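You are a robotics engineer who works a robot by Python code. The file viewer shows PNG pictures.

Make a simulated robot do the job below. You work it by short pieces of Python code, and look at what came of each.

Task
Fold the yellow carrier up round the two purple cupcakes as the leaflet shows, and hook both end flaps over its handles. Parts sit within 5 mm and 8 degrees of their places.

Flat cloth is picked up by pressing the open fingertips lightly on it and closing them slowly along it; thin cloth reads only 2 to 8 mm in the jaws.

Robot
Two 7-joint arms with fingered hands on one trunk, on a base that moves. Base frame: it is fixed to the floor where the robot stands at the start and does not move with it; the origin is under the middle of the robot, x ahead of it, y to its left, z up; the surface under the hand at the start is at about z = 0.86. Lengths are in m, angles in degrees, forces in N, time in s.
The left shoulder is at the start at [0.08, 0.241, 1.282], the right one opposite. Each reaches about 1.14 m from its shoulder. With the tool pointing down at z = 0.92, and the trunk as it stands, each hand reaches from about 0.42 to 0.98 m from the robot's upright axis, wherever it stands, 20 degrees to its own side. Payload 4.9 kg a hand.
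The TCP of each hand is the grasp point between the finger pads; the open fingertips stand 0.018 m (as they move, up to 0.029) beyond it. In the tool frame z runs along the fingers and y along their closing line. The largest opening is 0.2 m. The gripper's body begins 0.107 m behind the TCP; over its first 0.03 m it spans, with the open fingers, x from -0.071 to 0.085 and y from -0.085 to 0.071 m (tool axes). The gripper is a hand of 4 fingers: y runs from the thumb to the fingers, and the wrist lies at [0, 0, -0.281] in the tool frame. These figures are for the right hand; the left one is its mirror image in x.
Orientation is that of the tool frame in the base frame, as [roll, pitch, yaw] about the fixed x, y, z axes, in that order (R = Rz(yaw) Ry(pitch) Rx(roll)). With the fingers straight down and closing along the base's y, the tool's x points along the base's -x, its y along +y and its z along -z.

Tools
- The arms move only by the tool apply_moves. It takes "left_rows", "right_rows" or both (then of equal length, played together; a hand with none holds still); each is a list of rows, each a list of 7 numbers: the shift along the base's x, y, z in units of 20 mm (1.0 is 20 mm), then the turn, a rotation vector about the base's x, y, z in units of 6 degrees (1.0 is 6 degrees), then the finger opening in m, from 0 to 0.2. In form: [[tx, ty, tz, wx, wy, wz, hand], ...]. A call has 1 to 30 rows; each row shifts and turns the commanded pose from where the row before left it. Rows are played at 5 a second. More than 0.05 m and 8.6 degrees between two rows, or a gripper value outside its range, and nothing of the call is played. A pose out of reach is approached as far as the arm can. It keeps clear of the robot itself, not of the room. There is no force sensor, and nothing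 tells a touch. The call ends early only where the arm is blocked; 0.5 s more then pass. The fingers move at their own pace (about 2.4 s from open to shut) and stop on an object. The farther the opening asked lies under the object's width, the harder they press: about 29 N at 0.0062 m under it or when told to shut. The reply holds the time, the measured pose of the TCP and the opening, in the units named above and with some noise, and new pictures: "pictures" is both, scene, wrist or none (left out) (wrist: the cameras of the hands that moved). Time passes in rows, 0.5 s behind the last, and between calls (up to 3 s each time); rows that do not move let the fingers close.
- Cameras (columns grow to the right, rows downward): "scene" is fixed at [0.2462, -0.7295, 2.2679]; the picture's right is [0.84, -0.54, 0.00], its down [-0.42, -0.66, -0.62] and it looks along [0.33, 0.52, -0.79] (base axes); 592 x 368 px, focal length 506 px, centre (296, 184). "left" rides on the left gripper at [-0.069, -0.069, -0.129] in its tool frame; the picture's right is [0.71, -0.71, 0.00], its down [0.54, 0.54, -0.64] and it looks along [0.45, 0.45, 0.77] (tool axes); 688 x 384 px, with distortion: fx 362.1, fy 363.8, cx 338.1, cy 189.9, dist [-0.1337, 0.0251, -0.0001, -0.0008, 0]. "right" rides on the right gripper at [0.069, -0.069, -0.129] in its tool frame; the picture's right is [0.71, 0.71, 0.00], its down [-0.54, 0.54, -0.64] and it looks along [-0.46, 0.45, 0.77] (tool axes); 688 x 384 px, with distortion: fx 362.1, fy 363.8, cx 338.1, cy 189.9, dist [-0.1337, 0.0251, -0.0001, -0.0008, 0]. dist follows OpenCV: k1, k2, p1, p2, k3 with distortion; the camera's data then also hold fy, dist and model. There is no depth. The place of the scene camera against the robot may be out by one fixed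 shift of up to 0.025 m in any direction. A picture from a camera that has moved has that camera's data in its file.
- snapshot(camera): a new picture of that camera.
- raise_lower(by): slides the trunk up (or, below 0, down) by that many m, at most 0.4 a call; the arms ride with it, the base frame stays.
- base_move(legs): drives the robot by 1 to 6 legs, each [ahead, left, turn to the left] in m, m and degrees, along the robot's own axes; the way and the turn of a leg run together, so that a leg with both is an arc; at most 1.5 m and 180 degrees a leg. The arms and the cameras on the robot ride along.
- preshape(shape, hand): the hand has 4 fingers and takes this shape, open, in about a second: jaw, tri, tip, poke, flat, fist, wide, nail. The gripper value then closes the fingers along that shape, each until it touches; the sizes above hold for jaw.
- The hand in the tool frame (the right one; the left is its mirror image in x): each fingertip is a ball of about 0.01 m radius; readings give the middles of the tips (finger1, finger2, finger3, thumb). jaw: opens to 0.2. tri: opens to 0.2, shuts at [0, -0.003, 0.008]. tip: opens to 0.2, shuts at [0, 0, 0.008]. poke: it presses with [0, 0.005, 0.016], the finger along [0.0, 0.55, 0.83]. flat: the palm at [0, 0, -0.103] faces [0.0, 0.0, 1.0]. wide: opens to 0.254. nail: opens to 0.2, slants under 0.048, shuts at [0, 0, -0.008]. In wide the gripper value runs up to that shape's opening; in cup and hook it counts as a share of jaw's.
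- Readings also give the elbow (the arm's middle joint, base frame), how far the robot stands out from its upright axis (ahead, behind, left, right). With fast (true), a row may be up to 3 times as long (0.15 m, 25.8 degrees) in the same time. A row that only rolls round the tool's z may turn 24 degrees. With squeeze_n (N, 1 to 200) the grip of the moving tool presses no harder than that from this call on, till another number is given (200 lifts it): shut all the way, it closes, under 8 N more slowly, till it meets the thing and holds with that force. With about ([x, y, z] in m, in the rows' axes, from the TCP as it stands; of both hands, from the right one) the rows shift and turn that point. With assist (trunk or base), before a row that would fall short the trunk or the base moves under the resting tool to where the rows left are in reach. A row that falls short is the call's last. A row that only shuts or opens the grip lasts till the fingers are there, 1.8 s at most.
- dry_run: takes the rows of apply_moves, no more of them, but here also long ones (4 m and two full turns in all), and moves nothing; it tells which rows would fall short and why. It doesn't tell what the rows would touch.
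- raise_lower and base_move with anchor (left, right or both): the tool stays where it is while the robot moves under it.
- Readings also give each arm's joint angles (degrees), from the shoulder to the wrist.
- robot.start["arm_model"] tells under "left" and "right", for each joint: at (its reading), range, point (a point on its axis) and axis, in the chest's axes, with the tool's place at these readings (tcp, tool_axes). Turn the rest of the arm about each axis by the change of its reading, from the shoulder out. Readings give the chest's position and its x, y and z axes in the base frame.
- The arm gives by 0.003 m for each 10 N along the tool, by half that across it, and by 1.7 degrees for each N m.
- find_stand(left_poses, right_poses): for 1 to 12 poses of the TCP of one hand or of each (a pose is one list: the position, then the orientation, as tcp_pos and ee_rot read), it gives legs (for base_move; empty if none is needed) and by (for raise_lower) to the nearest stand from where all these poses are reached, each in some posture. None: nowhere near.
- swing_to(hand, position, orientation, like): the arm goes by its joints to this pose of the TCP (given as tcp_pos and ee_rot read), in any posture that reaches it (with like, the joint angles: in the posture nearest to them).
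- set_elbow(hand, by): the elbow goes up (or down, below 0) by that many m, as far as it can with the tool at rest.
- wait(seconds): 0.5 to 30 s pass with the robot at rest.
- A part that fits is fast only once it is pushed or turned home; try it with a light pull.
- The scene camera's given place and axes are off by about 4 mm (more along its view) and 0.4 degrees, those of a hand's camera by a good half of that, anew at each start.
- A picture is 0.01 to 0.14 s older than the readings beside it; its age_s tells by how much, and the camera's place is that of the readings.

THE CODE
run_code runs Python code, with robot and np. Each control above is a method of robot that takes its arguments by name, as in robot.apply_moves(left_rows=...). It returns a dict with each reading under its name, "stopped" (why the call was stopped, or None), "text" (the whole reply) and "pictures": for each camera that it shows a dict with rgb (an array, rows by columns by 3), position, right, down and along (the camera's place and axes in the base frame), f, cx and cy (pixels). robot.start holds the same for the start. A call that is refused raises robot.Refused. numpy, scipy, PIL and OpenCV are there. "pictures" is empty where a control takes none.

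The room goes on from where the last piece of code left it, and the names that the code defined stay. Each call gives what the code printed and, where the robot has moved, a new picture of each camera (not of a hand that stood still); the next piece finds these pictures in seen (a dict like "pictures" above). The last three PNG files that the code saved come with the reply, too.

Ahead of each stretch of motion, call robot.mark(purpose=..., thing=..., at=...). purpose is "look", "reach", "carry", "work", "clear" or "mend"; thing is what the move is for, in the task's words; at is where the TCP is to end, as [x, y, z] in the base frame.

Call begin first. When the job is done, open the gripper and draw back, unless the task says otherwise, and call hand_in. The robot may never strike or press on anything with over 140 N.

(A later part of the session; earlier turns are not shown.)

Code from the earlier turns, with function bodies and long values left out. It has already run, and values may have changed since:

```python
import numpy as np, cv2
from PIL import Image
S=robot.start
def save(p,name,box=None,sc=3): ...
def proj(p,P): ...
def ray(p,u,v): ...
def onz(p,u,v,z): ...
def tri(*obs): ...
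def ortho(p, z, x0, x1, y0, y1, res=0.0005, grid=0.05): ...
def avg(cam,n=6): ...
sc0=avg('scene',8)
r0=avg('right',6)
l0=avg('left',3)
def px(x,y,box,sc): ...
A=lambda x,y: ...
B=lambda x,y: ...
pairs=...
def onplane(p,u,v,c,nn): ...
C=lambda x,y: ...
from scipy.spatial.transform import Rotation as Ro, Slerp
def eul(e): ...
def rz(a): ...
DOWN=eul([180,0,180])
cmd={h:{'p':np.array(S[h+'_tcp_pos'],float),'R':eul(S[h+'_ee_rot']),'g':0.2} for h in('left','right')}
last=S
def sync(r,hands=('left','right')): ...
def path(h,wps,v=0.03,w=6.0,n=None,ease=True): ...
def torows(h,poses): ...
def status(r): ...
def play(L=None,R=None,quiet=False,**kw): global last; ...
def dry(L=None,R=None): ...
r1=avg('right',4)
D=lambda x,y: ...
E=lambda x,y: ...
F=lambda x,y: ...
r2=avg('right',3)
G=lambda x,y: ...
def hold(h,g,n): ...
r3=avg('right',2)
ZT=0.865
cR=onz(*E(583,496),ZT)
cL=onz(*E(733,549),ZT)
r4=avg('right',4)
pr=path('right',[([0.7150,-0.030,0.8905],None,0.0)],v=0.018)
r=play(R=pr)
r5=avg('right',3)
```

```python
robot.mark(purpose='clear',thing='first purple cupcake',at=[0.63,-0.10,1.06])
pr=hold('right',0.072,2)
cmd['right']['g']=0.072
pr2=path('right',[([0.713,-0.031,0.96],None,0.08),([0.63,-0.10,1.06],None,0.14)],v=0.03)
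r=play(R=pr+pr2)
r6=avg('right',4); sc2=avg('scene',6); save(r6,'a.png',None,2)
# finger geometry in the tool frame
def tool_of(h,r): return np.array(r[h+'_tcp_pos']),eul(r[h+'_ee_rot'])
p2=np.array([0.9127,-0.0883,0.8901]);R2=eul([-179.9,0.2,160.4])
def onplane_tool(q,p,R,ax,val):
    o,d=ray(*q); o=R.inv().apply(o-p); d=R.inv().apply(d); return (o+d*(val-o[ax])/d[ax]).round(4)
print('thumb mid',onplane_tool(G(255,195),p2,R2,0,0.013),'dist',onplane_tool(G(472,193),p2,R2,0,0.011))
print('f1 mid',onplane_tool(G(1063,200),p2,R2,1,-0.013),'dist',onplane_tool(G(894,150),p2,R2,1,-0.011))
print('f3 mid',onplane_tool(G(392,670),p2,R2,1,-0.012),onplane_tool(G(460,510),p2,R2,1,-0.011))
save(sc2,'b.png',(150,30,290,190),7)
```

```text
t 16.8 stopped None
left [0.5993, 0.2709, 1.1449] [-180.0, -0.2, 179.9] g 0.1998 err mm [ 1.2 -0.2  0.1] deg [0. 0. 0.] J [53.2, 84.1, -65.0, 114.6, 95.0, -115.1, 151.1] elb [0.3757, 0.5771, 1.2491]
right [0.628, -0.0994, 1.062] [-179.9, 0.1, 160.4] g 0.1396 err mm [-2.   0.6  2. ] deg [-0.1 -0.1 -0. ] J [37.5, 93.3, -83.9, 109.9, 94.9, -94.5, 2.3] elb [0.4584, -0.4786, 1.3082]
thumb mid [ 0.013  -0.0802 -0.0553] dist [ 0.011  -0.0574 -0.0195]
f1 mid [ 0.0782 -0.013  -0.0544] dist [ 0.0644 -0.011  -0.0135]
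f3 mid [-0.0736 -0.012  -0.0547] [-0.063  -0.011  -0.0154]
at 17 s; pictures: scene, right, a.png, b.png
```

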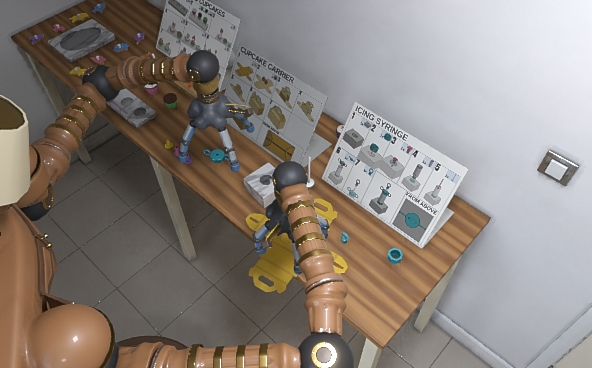

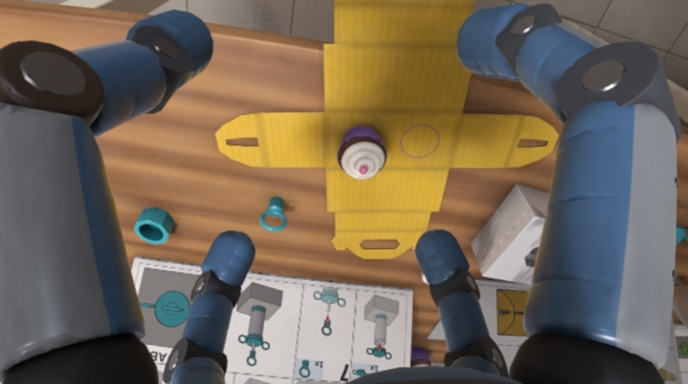

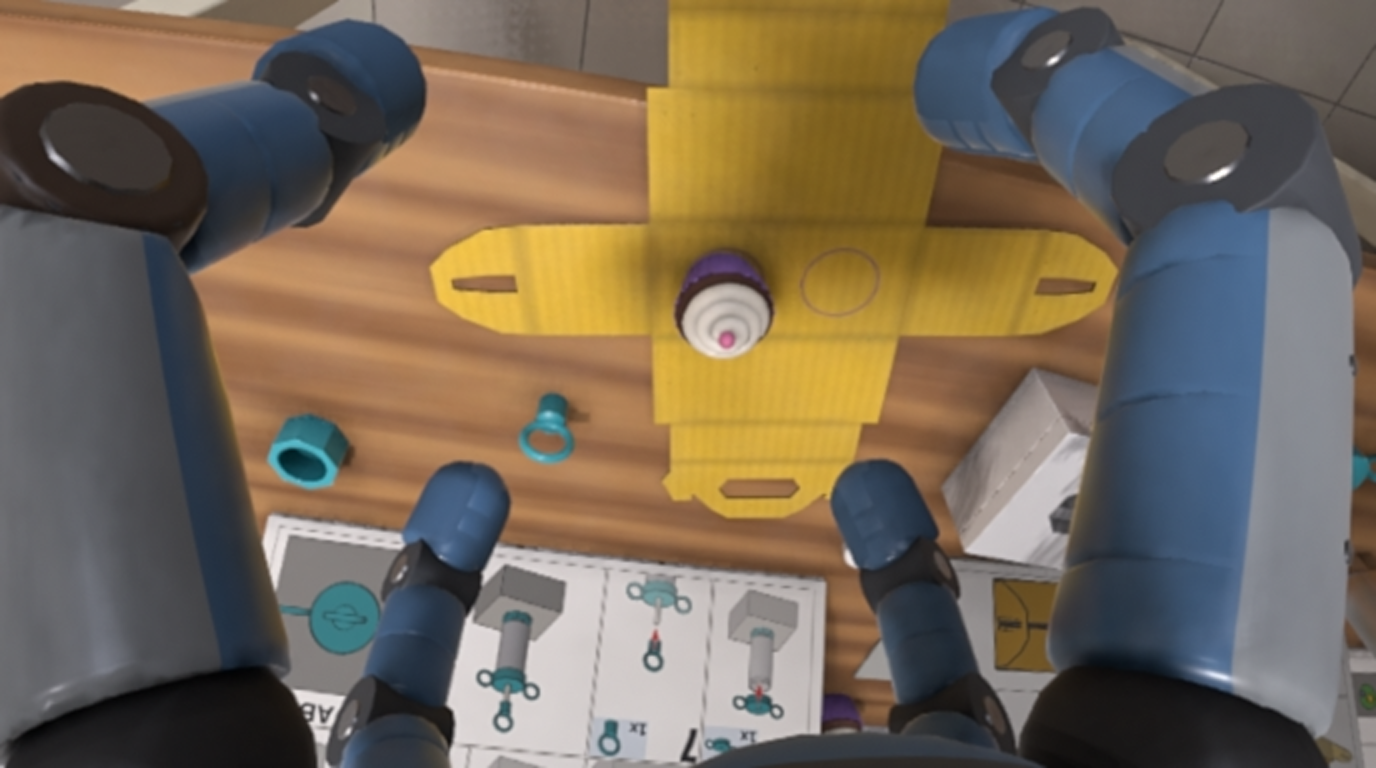

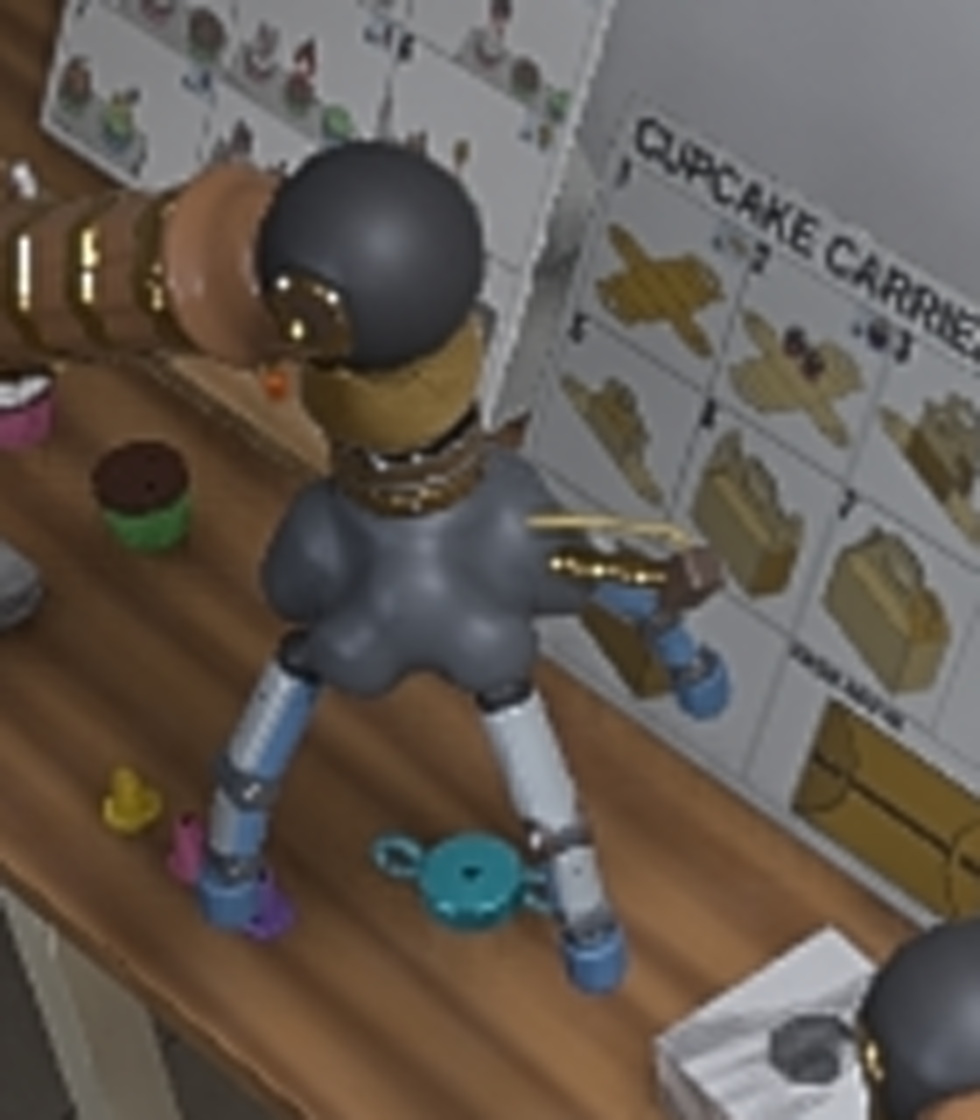

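```python
from scipy.optimize import least_squares
Hh=lambda x,y:(r6,)+px(x,y,(0,0),2)
known=[]
def add(obs,sq):
    X,e=tri(*obs); print(X.round(4),e); known.append((X,sq[1:]))
add((A(761,197),D(666,217),G(672,422)),B(321,934))
add((A(298,72),D(281,252),Hh(270,514)),B(712,1110))
add((A(403,286),D(394,399),Hh(345,618)),B(646,912))
add((A(646,526),D(650,562),Hh(504,716)),B(481,667))
add((A(1172,425),Hh(825,577)),F(487,472))
add((E(733,549),Hh(840,282)),F(347,711))
add((E(686,776),D(1236,68),Hh(879,423)),F(372,604))
add((E(1003,648),Hh(1066,287)),F(217,640))
add((E(245,387),Hh(484,284)),F(556,826))
add((A(646,526),D(650,562)),B(481,667))
add((A(662,908),(r1,)+px(0,0,(0,0),2)),B(515,352)) if False else None
def adj(p,x):
    q=dict(p); R=Ro.from_rotvec(x[3:]); q['position']=np.array(p['position'])+x[:3]
    for k in('right','down','along'): q[k]=R.apply(np.array(p[k]))
    return q
def res(x):
    q=adj(sc0,x); return np.r_[np.concatenate([proj(q,X)-np.array(uv) for X,uv in known])/0.5, x[:3]/0.015, x[3:]/0.007]
sol=least_squares(res,np.zeros(6)); SCX=sol.x; print(SCX.round(4),(res(SCX)[:-6]*0.5).round(1))
scA=adj(sc0,SCX)
B2=lambda x,y:(scA,)+px(x,y,(320,90),7)
C2=lambda x,y:(scA,)+px(x,y,(400,150),5)
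F2=lambda x,y:(scA,)+px(x,y,(200,60),4)
T={k:tri(v[0],(scA,)+v[1][1:])[0] for k,v in pairs.items() if k!='cherry'}
pts=np.array(list(T.values())); c=pts.mean(0); nn=np.linalg.svd(pts-c)[2][-1]; print('plane',nn,((pts-c)@nn).round(4))
ZTab=0.8635
e1=onz(*C2(455,338),ZTab); e2=onz(*B2(20,160),ZTab); tv=(e2-e1)/np.linalg.norm(e2-e1); nv=np.array([tv[1],-tv[0],0]); print('n',nv,np.degrees(np.arctan2(nv[1],nv[0])))
nt=lambda X:np.array([X@nv,X@tv,X[2]]).round(4)
print('table back',nt(e1),nt(e2))
print('wall floor',nt(onz(*C2(155,855),0)),nt(onz(*C2(455,1088),0)))
print('syr TL',nt(onplane(*B2(247,82),c,nn)),'TR',nt(onplane(*B2(1040,556),c,nn)),'BL',nt(known[4][0]))
cb=onz(*F2(391,451),ZTab+0.003); print('carrier BR',nt(cb),'foot',nt(onz(*B2(84,380),ZTab+0.003)))
print('carrier TR',nt(onplane(*F2(513,148),cb,nn)),'carrier TR by t',nt(onplane(*F2(513,148),cb,tv)))
print('cherry2',nt(onz(*B2(157,264),0.9124)),onz(*B2(157,264),0.9124))
print('base edge 2',nt(onz(*Hh(842,694),ZTab)))
print('rod top',tri((r0,)+px(343,474,(344,192),4),F2(438,388)))
```

```text
[ 0.9138 -0.0884  0.9124] [0.0003, 0.0005, 0.0007]
[ 1.0268 -0.2389  0.8689] [0.0003, 0.0009, 0.0008]
[ 1.0397 -0.1635  0.9244] [0.0002, 0.0005, 0.0007]
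[ 1.0408 -0.0369  0.968 ] [0.0012, 0.0006, 0.0015]
[0.9238 0.1724 0.8609] [0.0011, 0.0011]
[0.6884 0.0269 0.864 ] [0.0001, 0.0001]
[0.7637 0.1055 0.8655] [0.001, 0.0003, 0.0007]
[0.6349 0.1459 0.8607] [0.0007, 0.0007]
[ 0.7694 -0.1452  0.8671] [0.0003, 0.0003]
[ 1.033  -0.0404  0.9748] [0.0, 0.0]
[ 0.0018  0.0107 -0.0098 -0.003   0.002  -0.0011] [ 0.   0.2  0.1 -0.   0.1 -0.   0.6 -0.2 -0.2  0.4  0.   0.4  0.4 -0.3
 -0.1  0.3 -0.7 -1.  -0.3  0.3]
plane [-0.83952214 -0.20486961  0.50322065] [ 0.001   0.0022 -0.0017  0.0013  0.0018 -0.0008 -0.0004 -0.0034]
n [0.96606092 0.25831434 0.        ] 14.970064747105177
table back [ 1.1888 -0.5984  0.8635] [1.1888 0.1377 0.8635]
wall floor [ 1.1787 -0.5836  0.    ] [ 1.1745 -0.8985  0.    ]
syr TL [ 1.0863 -0.0748  1.1252] TR [ 1.0796 -0.4968  1.1296] BL [ 0.9369 -0.0721  0.8609]
carrier BR [0.8958 0.0041 0.8665] foot [1.0828 0.0023 0.8665]
carrier TR [1.0455 0.0055 1.1235] carrier TR by t [1.0436 0.0041 1.1257]
cherry2 [1.1384 0.0019 0.9124] [1.09924698 0.29590455 0.9124    ]
base edge 2 [1.1205 0.0067 0.8635]
rod top (array([0.8709584 , 0.17628125, 1.00444593]), [0.0008, 0.0008])
at 17 s; pictures: none, as the robot has not moved
```

```python
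for uv in [(510,125),(530,145),(555,170),(470,50),(437,40),(450,90)]:
    o,d=ray(l0,*uv); s=-(o[:2]@d[:2])/(d[:2]@d[:2]); X=o+s*d; print(uv,np.linalg.norm(X[:2]).round(3),X[2].round(2))
print('legs',onz(scA,190,258,0),onz(scA,418,330,0),onz(scA,372,341,0.83))
ZV=np.array([0,0,1.])
def W(n,t,z): return n*nv+t*tv+z*ZV
def lrot(camdir,tn=0,tt=0):
    # left hand; camera stands toward azimuth camdir; wrist leans toward -n by tn, toward -t by tt
    R=rz(camdir+45)*DOWN
    return Ro.from_rotvec(np.radians(tt)*nv)*Ro.from_rotvec(-np.radians(tn)*tv)*R
Rg=lrot(-75,15,7); print((Rg.apply([0,0,-0.281])@np.c_[nv,tv,ZV]))
ps=[list(W(1.135,0.003,0.89))+list(Rg.as_euler('xyz',degrees=True)), list(W(1.118,0.02,1.17))+list(lrot(-75).as_euler('xyz',degrees=True))]
print(robot.find_stand(left_poses=[[float(x) for x in p] for p in ps])['text'])
save(sc2,'a.png',(0,80,200,368),4)
```

```text
(510, 125) 0.207 0.43
(530, 145) 0.196 0.54
(555, 170) 0.184 0.65
(470, 50) 0.162 -0.1
(437, 40) 0.24 -0.33
(450, 90) 0.298 0.15
legs [0.48496357 0.65106466 0.        ] [ 1.20959717 -0.26222468  0.        ] [ 0.72264439 -0.38357199  0.83      ]
[-0.07272815 -0.03307841  0.269402  ]
legs: [[0.375, 0.0, 0.0]]
by: 0.0
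at 17 s; pictures: scene, a.png
```

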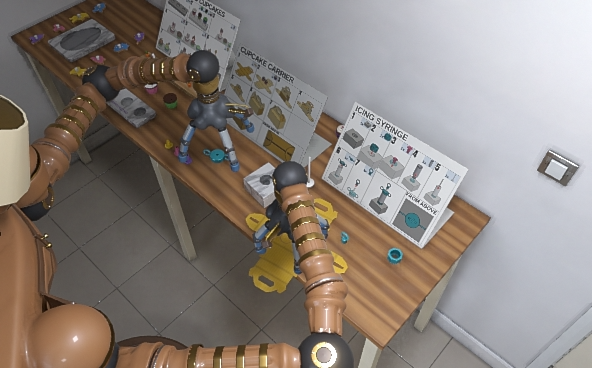

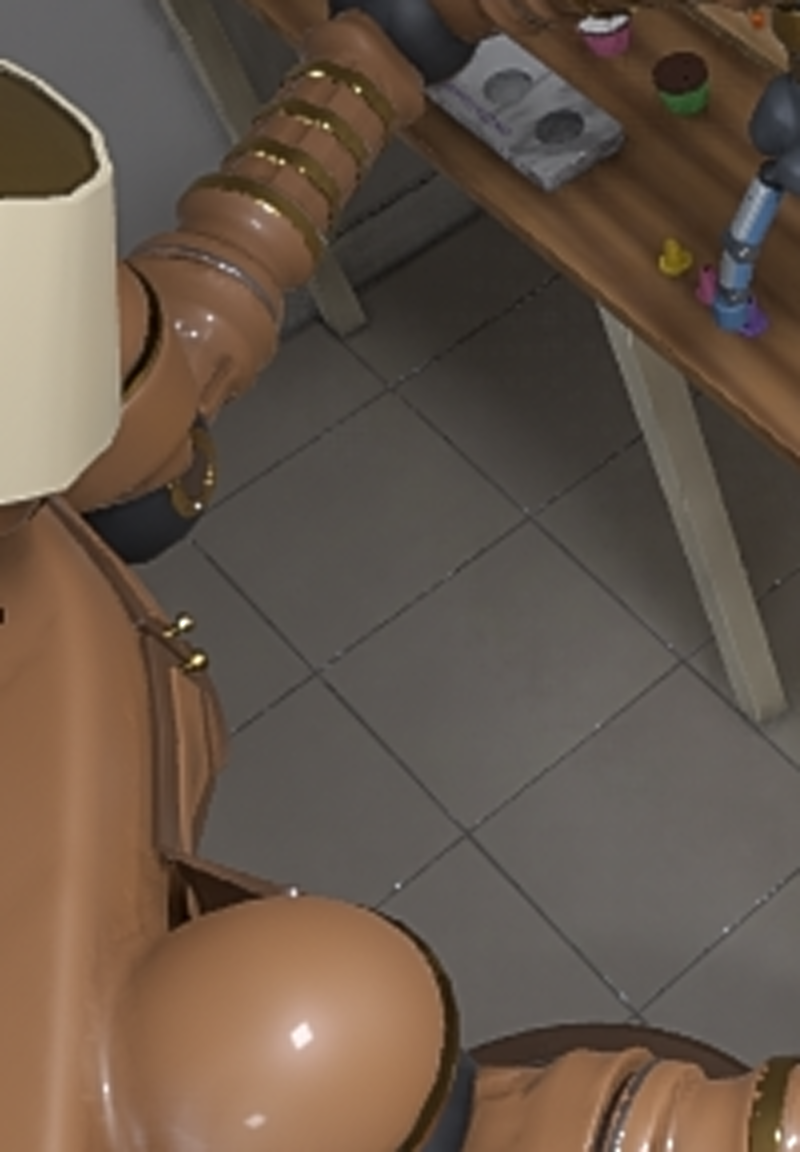

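```python
AM=S['arm_model']
def fk(h,q,chest_p,chest_R):
    m=AM[h]; Rr=np.eye(3); t=np.zeros(3); pts=[]
    for i in range(7):
        a=np.array(m['axis'][i]);a/=np.linalg.norm(a); p=np.array(m['point'][i])
        pts.append(Rr@p+t)
        Ri=Ro.from_rotvec(a*np.radians(q[i]-m['at'][i])).as_matrix()
        t=t+Rr@(p-Ri@p); Rr=Rr@Ri
    tcp=Rr@np.array(m['tcp'])+t; Rt=Rr@np.array(m['tool_axes']).T
    return chest_p+chest_R@tcp, Ro.from_matrix(chest_R@Rt), chest_p+np.array(pts)@chest_R.T
def chest(r): return np.array(r['chest position']),np.array(r['chest axes']).T
p,R,pts=fk('right',last['right_joint angles'],*chest(last)); print(p,R.as_euler('xyz',degrees=True),pts[3],last['right_tcp_pos'],last['right_elbow'])
def ik(h,p,R,cp,cR,q0,wq=0.002):
    rg=np.array(AM[h]['range']); q0=np.clip(np.array(q0,float),rg[:,0]+0.5,rg[:,1]-0.5)
    def f(q):
        a,b,_=fk(h,q,cp,cR); return np.r_[(a-p)*100,np.degrees((b*R.inv()).as_rotvec())/5,(q-q0)*wq]
    s=least_squares(f,q0,bounds=(rg[:,0],rg[:,1])); a,b,pts=fk(h,s.x,cp,cR)
    return s.x,np.linalg.norm(a-p),np.degrees((b*R.inv()).magnitude()),pts
for bx,by,hd,dz in [(0.27,0.0,0,0.15),(0.27,0.0,0,0.22),(0.27,0.04,0,0.22),(0.25,0.04,-8,0.2)]:
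    cp=np.array([bx+0.006,by,1.281+dz]); cR=rz(hd).as_matrix()@chest(S)[1]
    q=S['left_joint angles']; print(bx,by,hd,dz)
    for P_,R_ in [(W(1.118,0.02,1.17),lrot(-75)),(W(1.135,0.003,0.89),Rg)]:
        q,e,a,pts=ik('left',P_,R_,cp,cR,q); print('  ',q.round(0),round(e,4),round(a,1),'elbow',nt(pts[3]),'wrist',nt(pts[5]))
```

```text
[ 0.62212256 -0.09864669  1.0647222 ] [179.91633025   0.29730718 160.45805756] [ 0.45950963 -0.47904153  1.30883142] [0.628, -0.0994, 1.062] [0.4584, -0.4786, 1.3082]
0.27 0.0 0 0.15
   [  41.   83.  -78.   76.   80. -100.   94.] 0.0 0.0 elbow [0.8182 0.2992 1.3854] wrist [1.118  0.02   1.4507]
   [ 39.  67. -95.  74.  52. -76. 101.] 0.0 0.0 elbow [0.7912 0.27   1.2514] wrist [ 1.0624 -0.0301  1.1591]
0.27 0.0 0 0.22
   [ 41.  79. -82.  76.  77. -95.  93.] 0.0 0.0 elbow [0.8129 0.2996 1.4214] wrist [1.118  0.02   1.4507]
   [ 36.  63. -97.  66.  50. -70. 100.] 0.0 0.0 elbow [0.7837 0.2468 1.2926] wrist [ 1.0624 -0.0301  1.1591]
0.27 0.04 0 0.22
   [ 38.  79. -82.  76.  77. -95.  97.] 0.0 0.0 elbow [0.8304 0.3175 1.4206] wrist [1.118  0.02   1.4507]
   [ 33.  63. -98.  66.  50. -71. 103.] 0.0 0.0 elbow [0.8003 0.262  1.2938] wrist [ 1.0624 -0.0301  1.1591]
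0.25 0.04 -8 0.2
   [ 49.  79. -80.  80.  78. -97.  97.] 0.0 0.0 elbow [0.8344 0.3195 1.4059] wrist [1.118  0.02   1.4507]
   [ 44.  64. -97.  72.  50. -73. 104.] 0.0 0.0 elbow [0.8051 0.273  1.2778] wrist [ 1.0624 -0.0301  1.1591]
at 17 s; pictures: none, as the robot has not moved
```

```python
robot.mark(purpose='reach',thing='second purple cupcake',at=[1.098,0.296,0.89])
r=robot.raise_lower(by=0.2); print(r['stopped'])
r=robot.base_move(legs=[[0.25,0.0,0.0]]); last=r; sync(r); print(r['text'])
r7=avg('right',4); sc3=adj(avg('scene',4),SCX); save(r7,'a.png',None,2)
```

```text
None
t: 23.0
left_tcp_pos: [0.8525, 0.2734, 1.3442]
left_ee_rot: [-180.0, -0.3, -180.0]
left_grip_width: 0.1998
left_shape: jaw
left_fingertips: [[-0.109, 0.0, 0.0077], [-0.0001, 0.11, 0.0077], [0.1101, 0.0001, 0.0078], [0.0003, -0.1095, 0.0076]]
left_joint angles: [53.1, 84.5, -64.6, 114.4, 95.5, -115.3, 151.2]
left_elbow: [0.6324, 0.5755, 1.4459]
right_tcp_pos: [0.8829, -0.0965, 1.2613]
right_ee_rot: [180.0, 0.0, 160.5]
right_grip_width: 0.1396
right_shape: jaw
right_fingertips: [[0.0785, 0.0001, 0.0088], [-0.0001, 0.0792, 0.0092], [-0.0803, -0.0007, 0.0092], [0.0002, -0.0787, 0.0083]]
right_joint angles: [37.6, 94.2, -83.9, 109.7, 95.7, -94.1, 2.2]
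right_elbow: [0.7155, -0.4776, 1.5123]
trunk travel left (down, up): [-0.491, 0.349]
robot x, y, heading: [0.2548, 0.0003, 0.2]
stands out: [0.736, 0.3, 0.666, 0.552]
chest position: [0.2618, 0.0002, 1.4726]
chest axes: [[1.0, 0.0026, -0.0056], [-0.0026, 1.0, -0.0006], [0.0056, 0.0007, 1.0]]
at 23 s; pictures: scene, right, left, a.png
```

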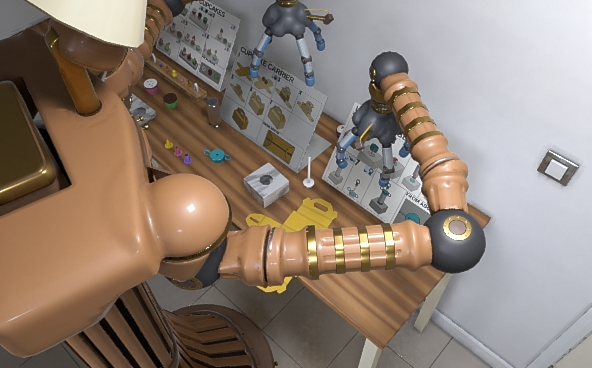

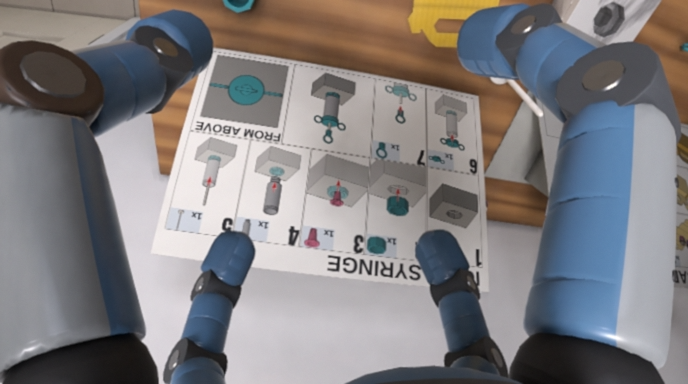

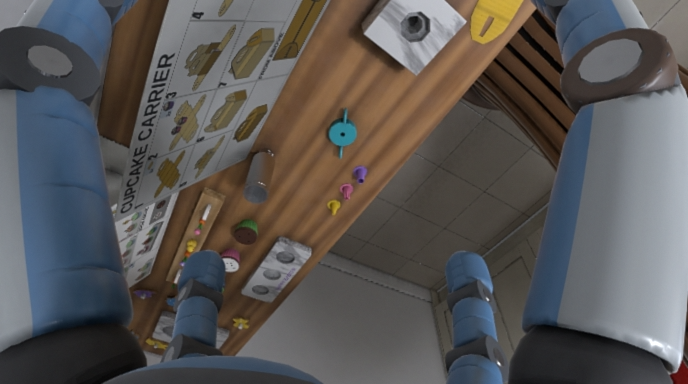

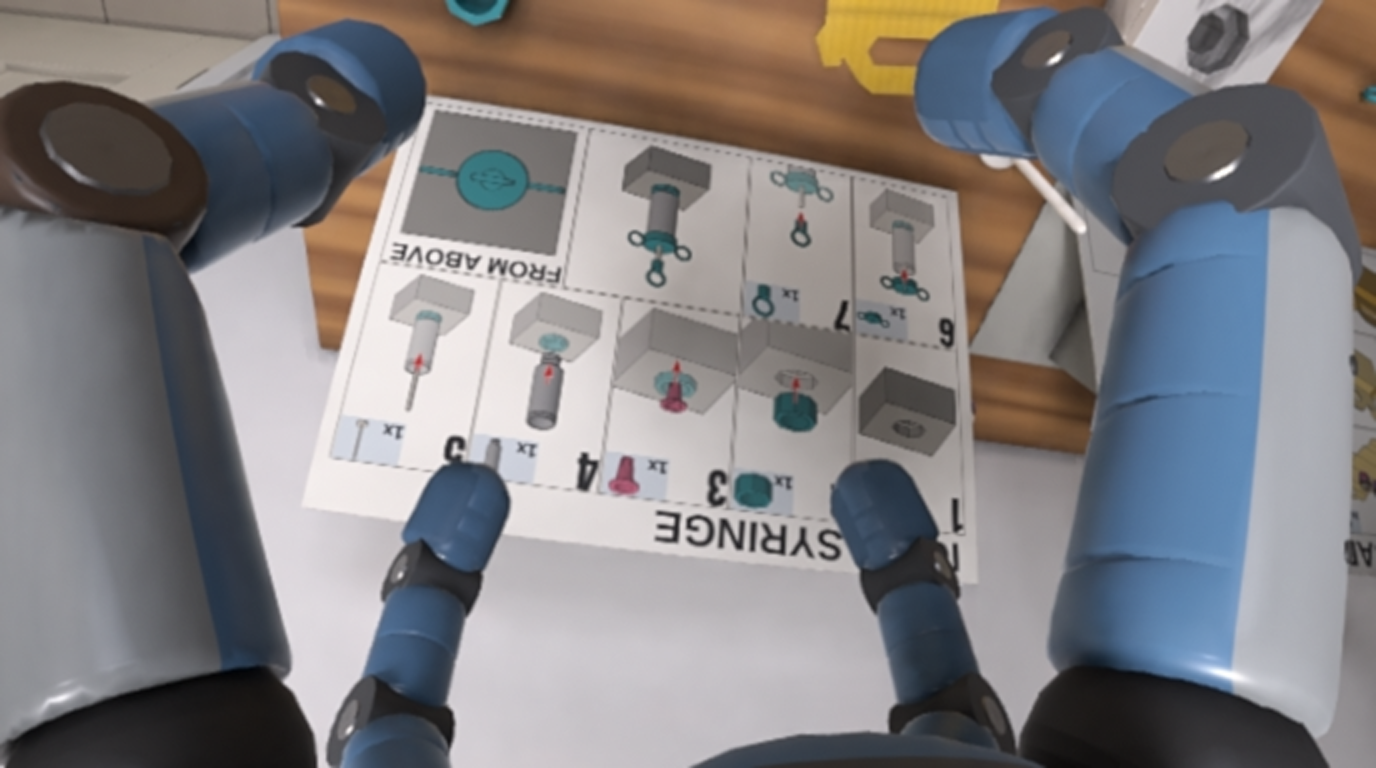

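```python
l1=avg('left',6)
up=np.cos(np.radians(30))*ZV+np.sin(np.radians(30))*nv
def planeview(p,o,ax,ay,w,h,res):
    X,Y=np.meshgrid(np.arange(0,w,res),np.arange(h,0,-res))
    uv=proj(p,o+X[...,None]*ax+Y[...,None]*ay).astype(np.float32)
    return cv2.remap(p['rgb'],uv[...,0],uv[...,1],cv2.INTER_LANCZOS4)
im=planeview(l1,W(0.8958,0.44,0.8665)-0.01*up,-tv,up,0.45,0.32,0.0003)
Image.fromarray(np.clip(im*1.8,0,255).astype(np.uint8)).save('a.png')
save(sc3,'b.png',(230,0,430,190),6)
I=lambda x,y:(r7,)+px(x,y,(0,0),2)
print('syr TL',nt(tri(I(976,582),B2(247,82))[0]),'TR',nt(tri(I(303,507),B2(1040,556))[0]))
print('table back',nt(onz(*I(1080,452),ZTab)),nt(onz(*I(980,442),ZTab)),nt(onz(*I(321,348),ZTab)))
print('foot',nt(onz(*I(972,351),ZTab+.003)),'strut',nt(onz(*I(1050,357),ZTab+.003)))
```

```text
syr TL [ 1.0875 -0.0736  1.1236] TR [ 1.0808 -0.4964  1.1292]
table back [1.1878 0.1928 0.8635] [1.1928 0.0709 0.8635] [ 1.19   -0.5979  0.8635]
foot [1.0798 0.006  0.8665] strut [1.0717 0.0865 0.8665]
at 23 s; pictures: a.png, b.png
```

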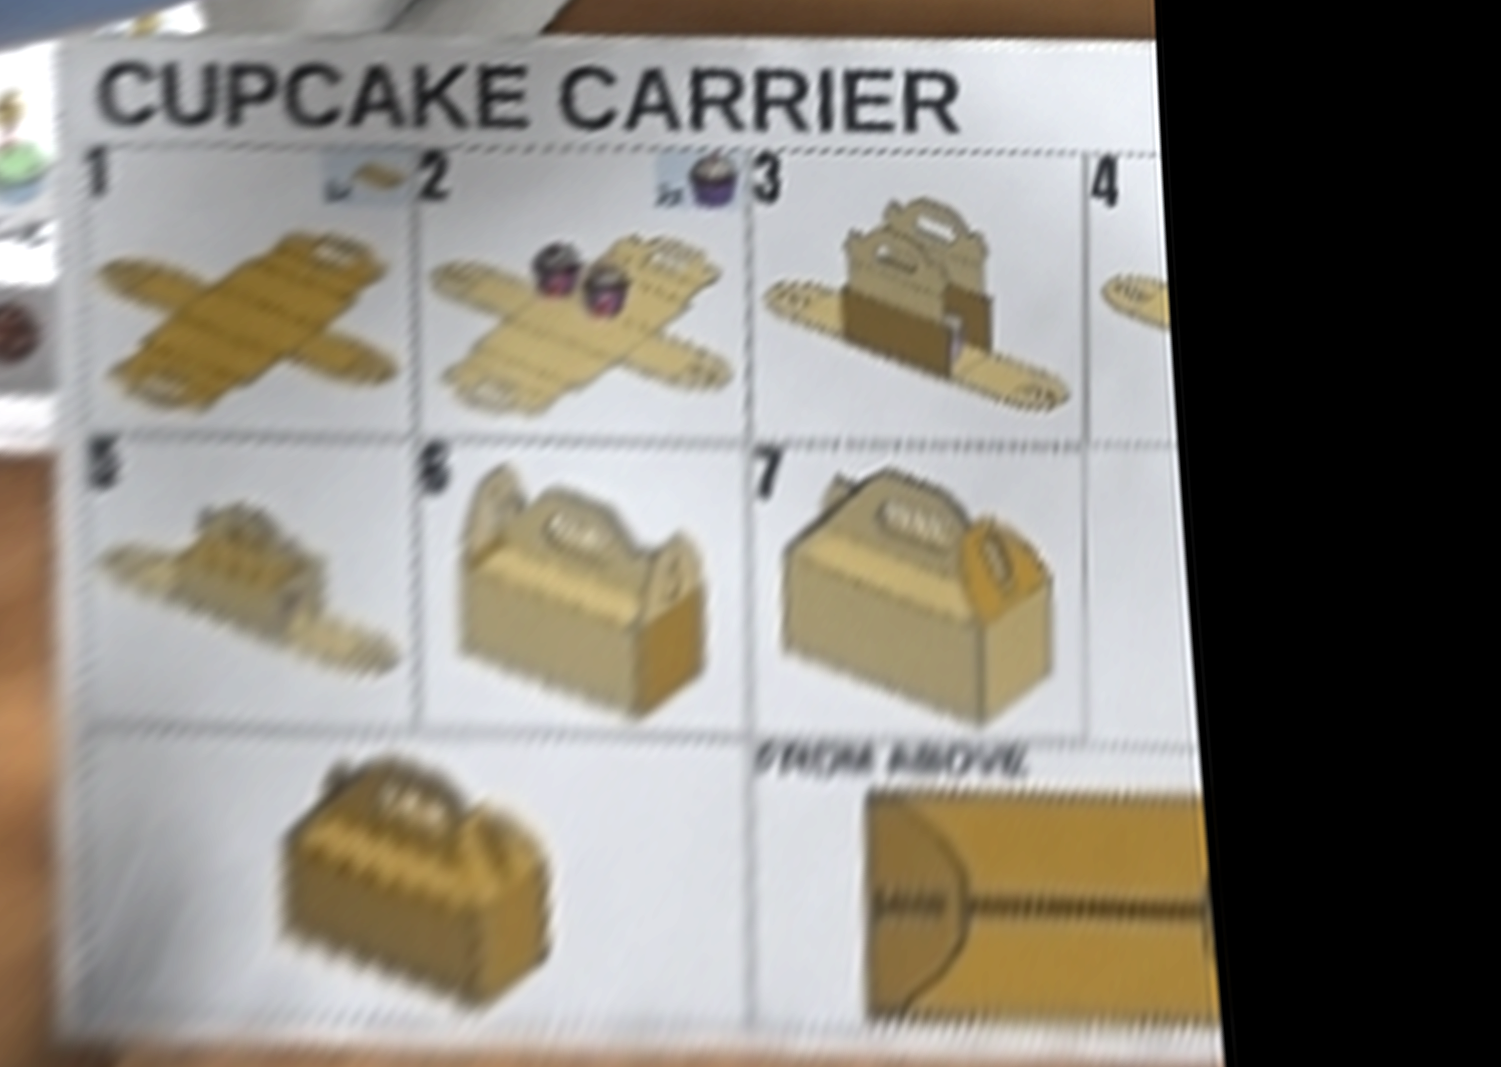

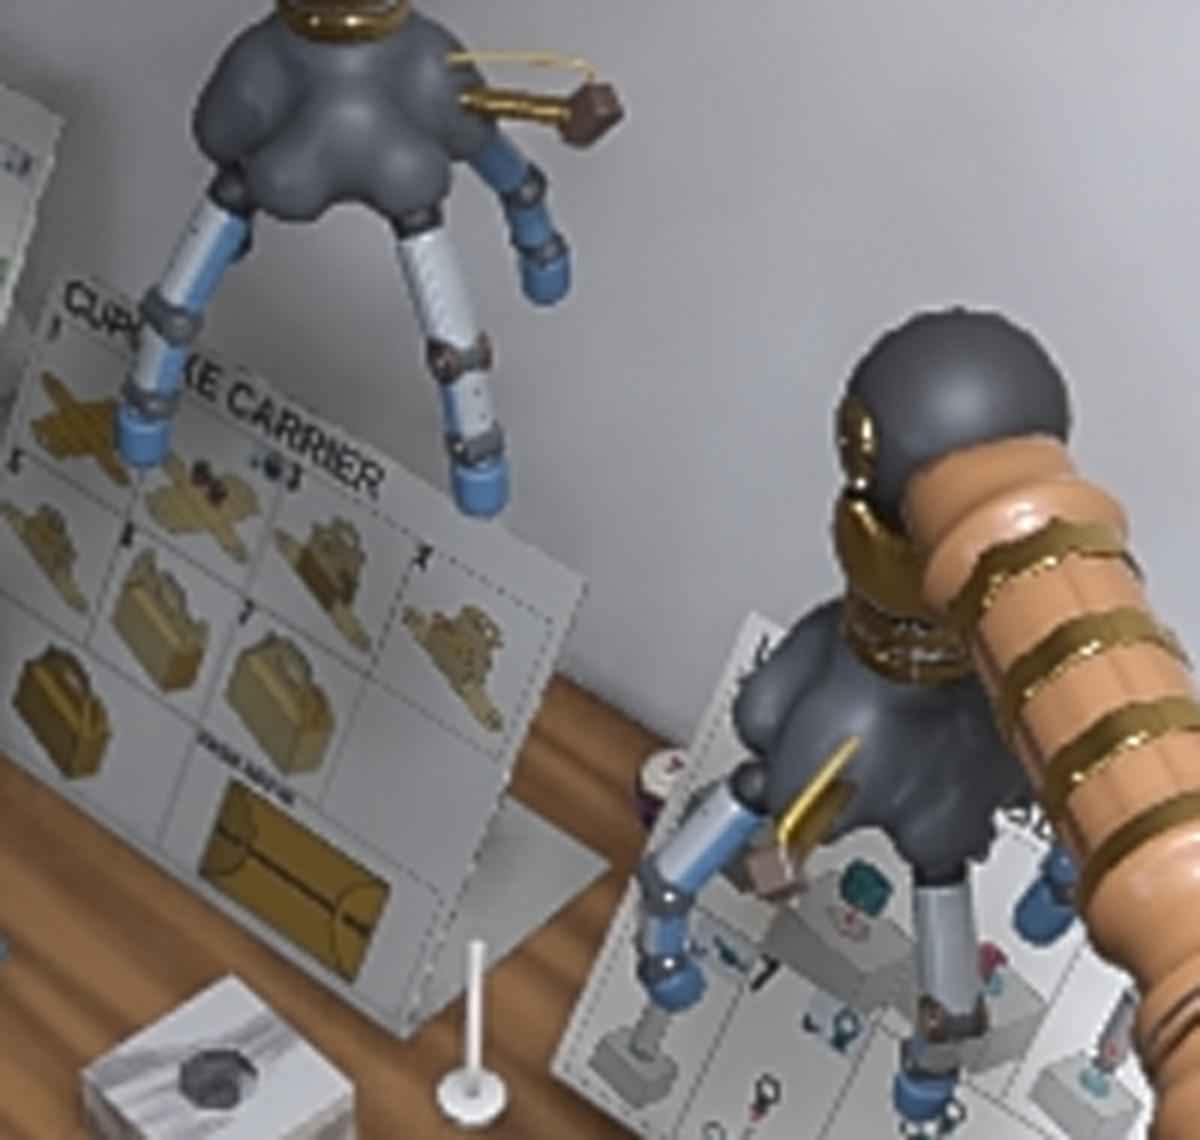

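```python
Rv=lrot(-75.03)
pl=path('left',[(W(0.99,0.02,1.29),lrot(-62),0.10),(W(1.075,0.01,1.21),Rv,0.07)],v=0.02)
dry(L=pl)
r=play(L=pl)
l2=avg('left',6); save(l2,'a.png',None,2)
```

```text
every row is in reach
left fingertips at the last pose, as now bent (base frame): [[1.129, 0.231, 1.203], [1.089, 0.381, 1.203], [0.939, 0.341, 1.203], [0.979, 0.191, 1.203]]
t 26.6 stopped None
left [1.0332, 0.2858, 1.2105] [-179.8, 0.3, 150.1] g 0.0688 err mm [-2.7 -1.5  0.5] deg [-0.3 -0.2  0.1] J [43.8, 89.3, -86.6, 84.3, 88.8, -92.8, 100.5] elb [0.6843, 0.5207, 1.4719]
right [0.8813, -0.0977, 1.2611] [180.0, 0.1, 160.5] g 0.1396 err mm [-1.6 -1.2 -0.2] deg [-0.  -0.1 -0. ] J [37.7, 94.1, -84.2, 110.0, 95.4, -93.9, 2.3] elb [0.713, -0.4806, 1.5114]
at 27 s; pictures: scene, left, a.png
```

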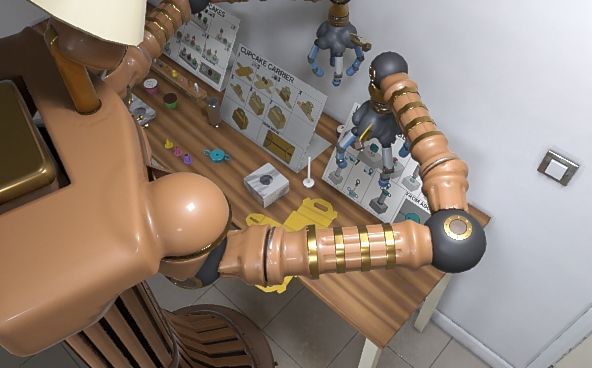

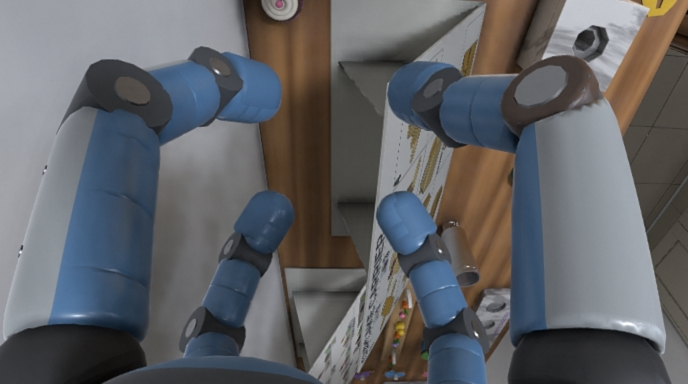

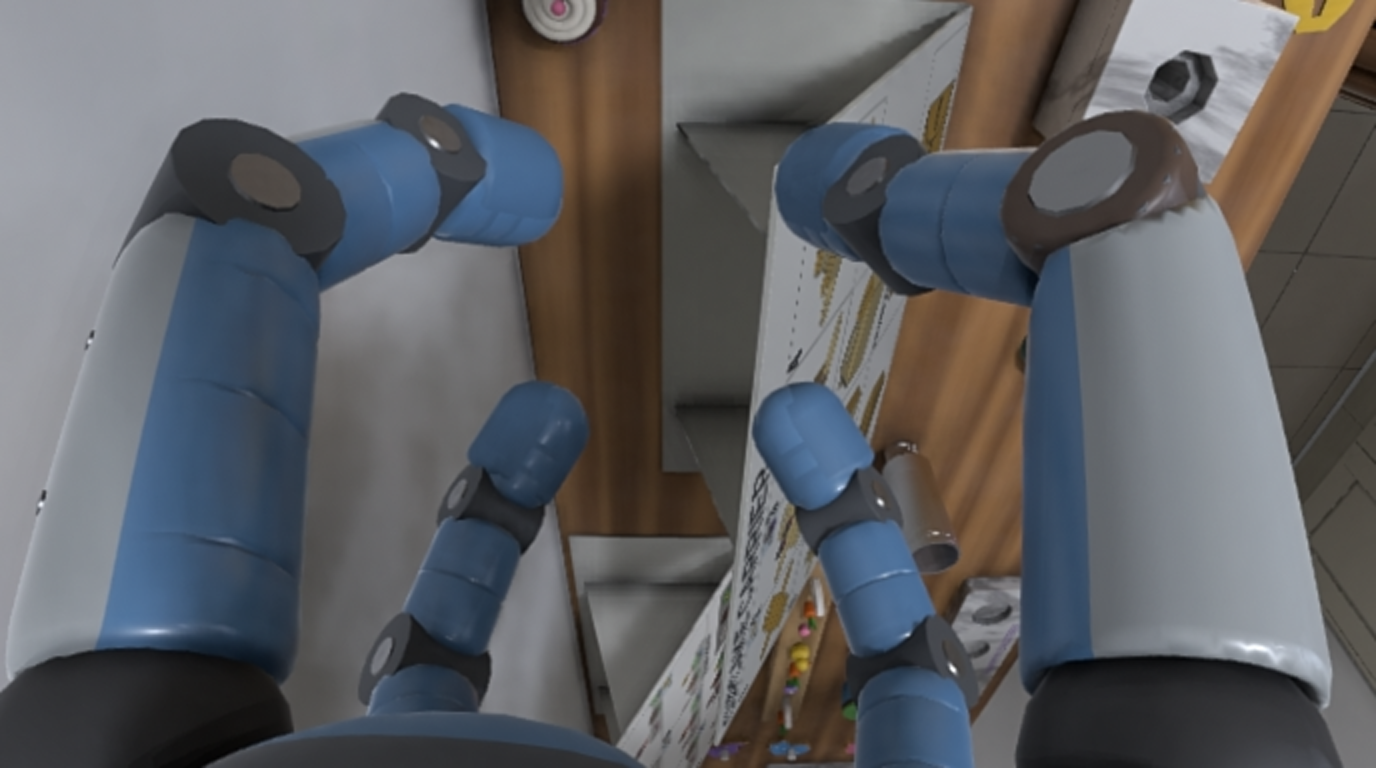

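```python
J=lambda x,y:(l2,)+px(x,y,(0,0),2)
print('cherry2',nt(tri(J(559,8),B2(157,264))[0]),nt(onz(*J(559,8),0.9124)))
print('table edge',nt(onz(*J(486,2),ZTab)),nt(onz(*J(517,250),ZTab)),nt(onz(*J(535,380),ZTab)))
print('carrier TR',nt(tri(J(776,166),F2(513,148))[0]))
pl=path('left',[(W(1.113,0.008,1.165),Rv,0.07),(W(1.119,0.008,1.11),Rv,0.07)],v=0.018)
r=play(L=pl); print(nt(np.array(r['left_tcp_pos'])))
l3=avg('left',8); save(l3,'a.png',None,2)
sc4=adj(avg('scene',4),SCX); save(sc4,'b.png',(270,0,400,150),7)
```

```text
cherry2 [1.1375e+00 3.0000e-04 9.1380e-01] [ 1.1381e+00 -1.0000e-04  9.1240e-01]
table edge [1.1904 0.0054 0.8635] [1.1924 0.1804 0.8635] [1.1938 0.3065 0.8635]
carrier TR [1.0425 0.0024 1.1269]
t 28.6 stopped None
left [1.0764, 0.2958, 1.1119] [-179.8, 0.2, 150.1] g 0.0693 err mm [-2.6 -1.   1.9] deg [-0.3 -0.1  0.1] J [39.0, 83.7, -91.3, 72.6, 84.3, -86.5, 93.9] elb [0.7014, 0.4909, 1.425]
right [0.8812, -0.0978, 1.2613] [180.0, 0.1, 160.5] g 0.1396 err mm [-1.7 -1.3  0. ] deg [-0.  -0.1 -0. ] J [37.7, 94.2, -84.0, 110.0, 95.6, -94.0, 2.4] elb [0.7102, -0.4779, 1.5121]
[1.1163 0.0077 1.1119]
at 29 s; pictures: scene, left, a.png, b.png
```

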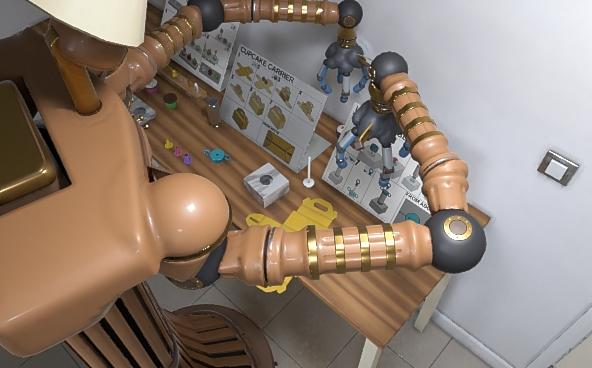

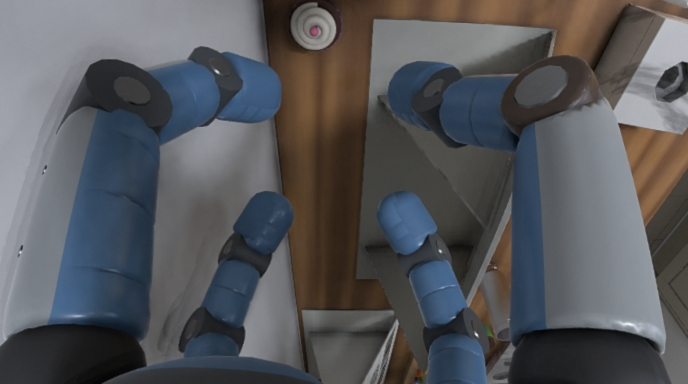

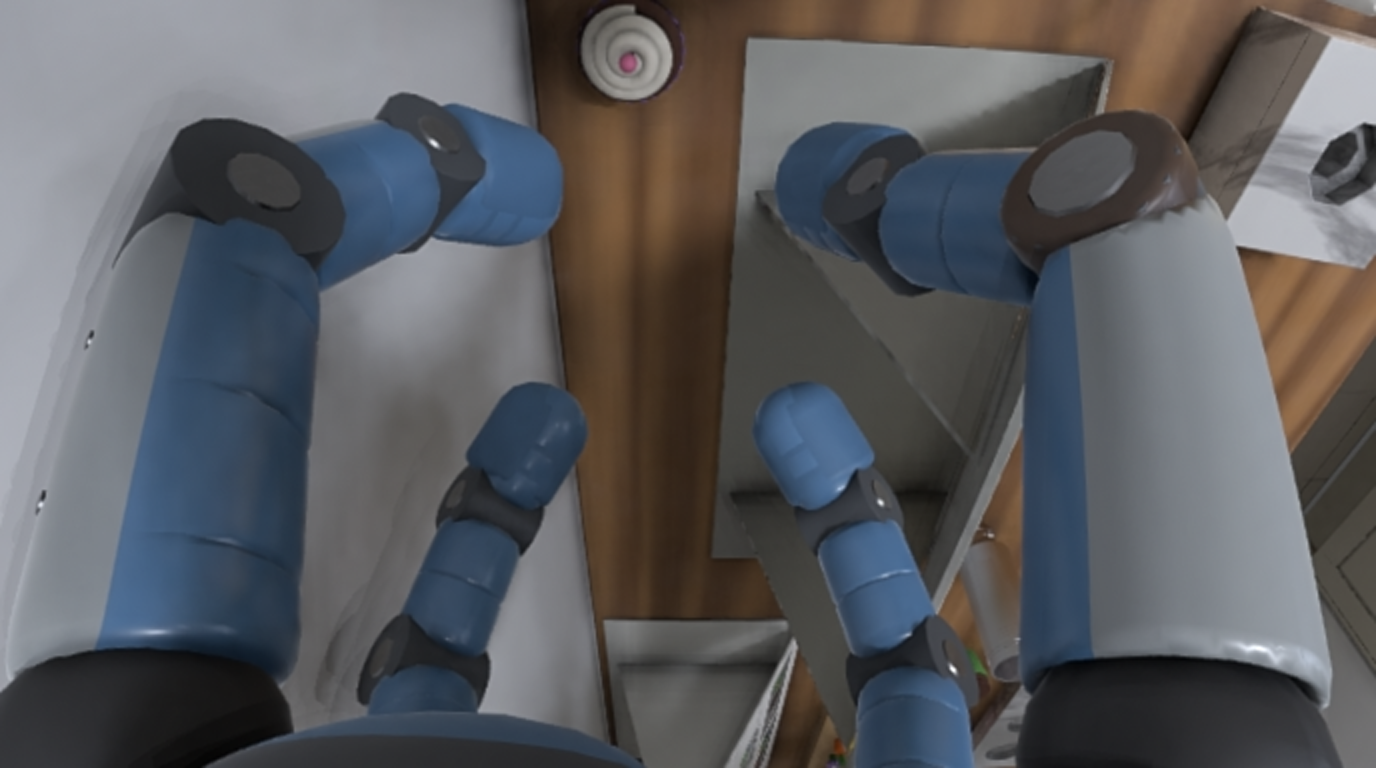

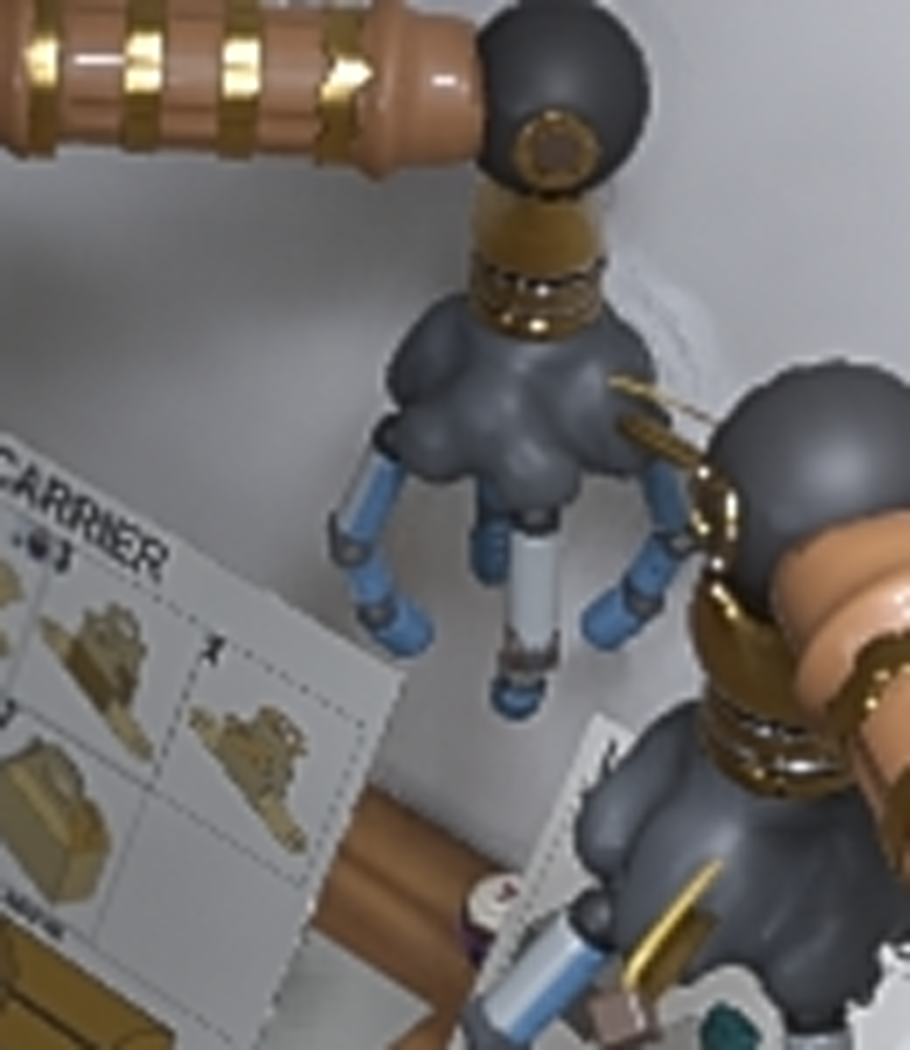

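```python
K=lambda x,y:(l3,)+px(x,y,(0,0),2)
print('cherry2',tri(J(559,8),K(629,63),B2(157,264)),nt(onz(*K(629,63),0.9124)))
print('table edge',nt(onz(*K(528,2),ZTab)),nt(onz(*K(556,290),ZTab)),'leaflet top back edge',nt(onz(*K(1026,372),1.125)),nt(onz(*K(937,612),1.125)))
Rv2=Ro.from_rotvec(np.radians([0.25,0.1,0]))*Rv
pl=path('left',[(W(1.1205,0.005,1.075),Rv2,0.07),(W(1.1205,0.005,1.01),Rv2,0.07)],v=0.014)
r=play(L=pl); print(nt(np.array(r['left_tcp_pos'])))
l4=avg('left',3); save(l4,'a.png',None,2)
sc4=adj(avg('scene',4),SCX); save(sc4,'b.png',(270,0,400,150),7)
```

```text
cherry2 (array([1.09812388, 0.2932916 , 0.91508009]), [0.0012, 0.0008, 0.0008]) [1.1361e+00 1.0000e-04 9.1240e-01]
table edge [ 1.1875 -0.0165  0.8635] [1.189  0.1501 0.8635] leaflet top back edge [1.0407 0.0021 1.125 ] [1.0377 0.0935 1.125 ]
t 30.9 stopped None
left [1.0789, 0.2932, 1.0122] [179.9, -0.2, 150.2] g 0.0693 err mm [-2.3 -1.1  2.2] deg [-0.1  0.   0.2] J [36.9, 76.8, -94.5, 67.2, 79.3, -80.7, 91.7] elb [0.7025, 0.4686, 1.3687]
right [0.8813, -0.0979, 1.2611] [180.0, 0.1, 160.5] g 0.1396 err mm [-1.6 -1.4 -0.2] deg [-0.  -0.1 -0. ] J [37.7, 94.1, -84.1, 110.0, 95.5, -94.0, 2.4] elb [0.7114, -0.48, 1.5114]
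[1.118  0.0046 1.0122]
at 31 s; pictures: scene, left, a.png, b.png
```

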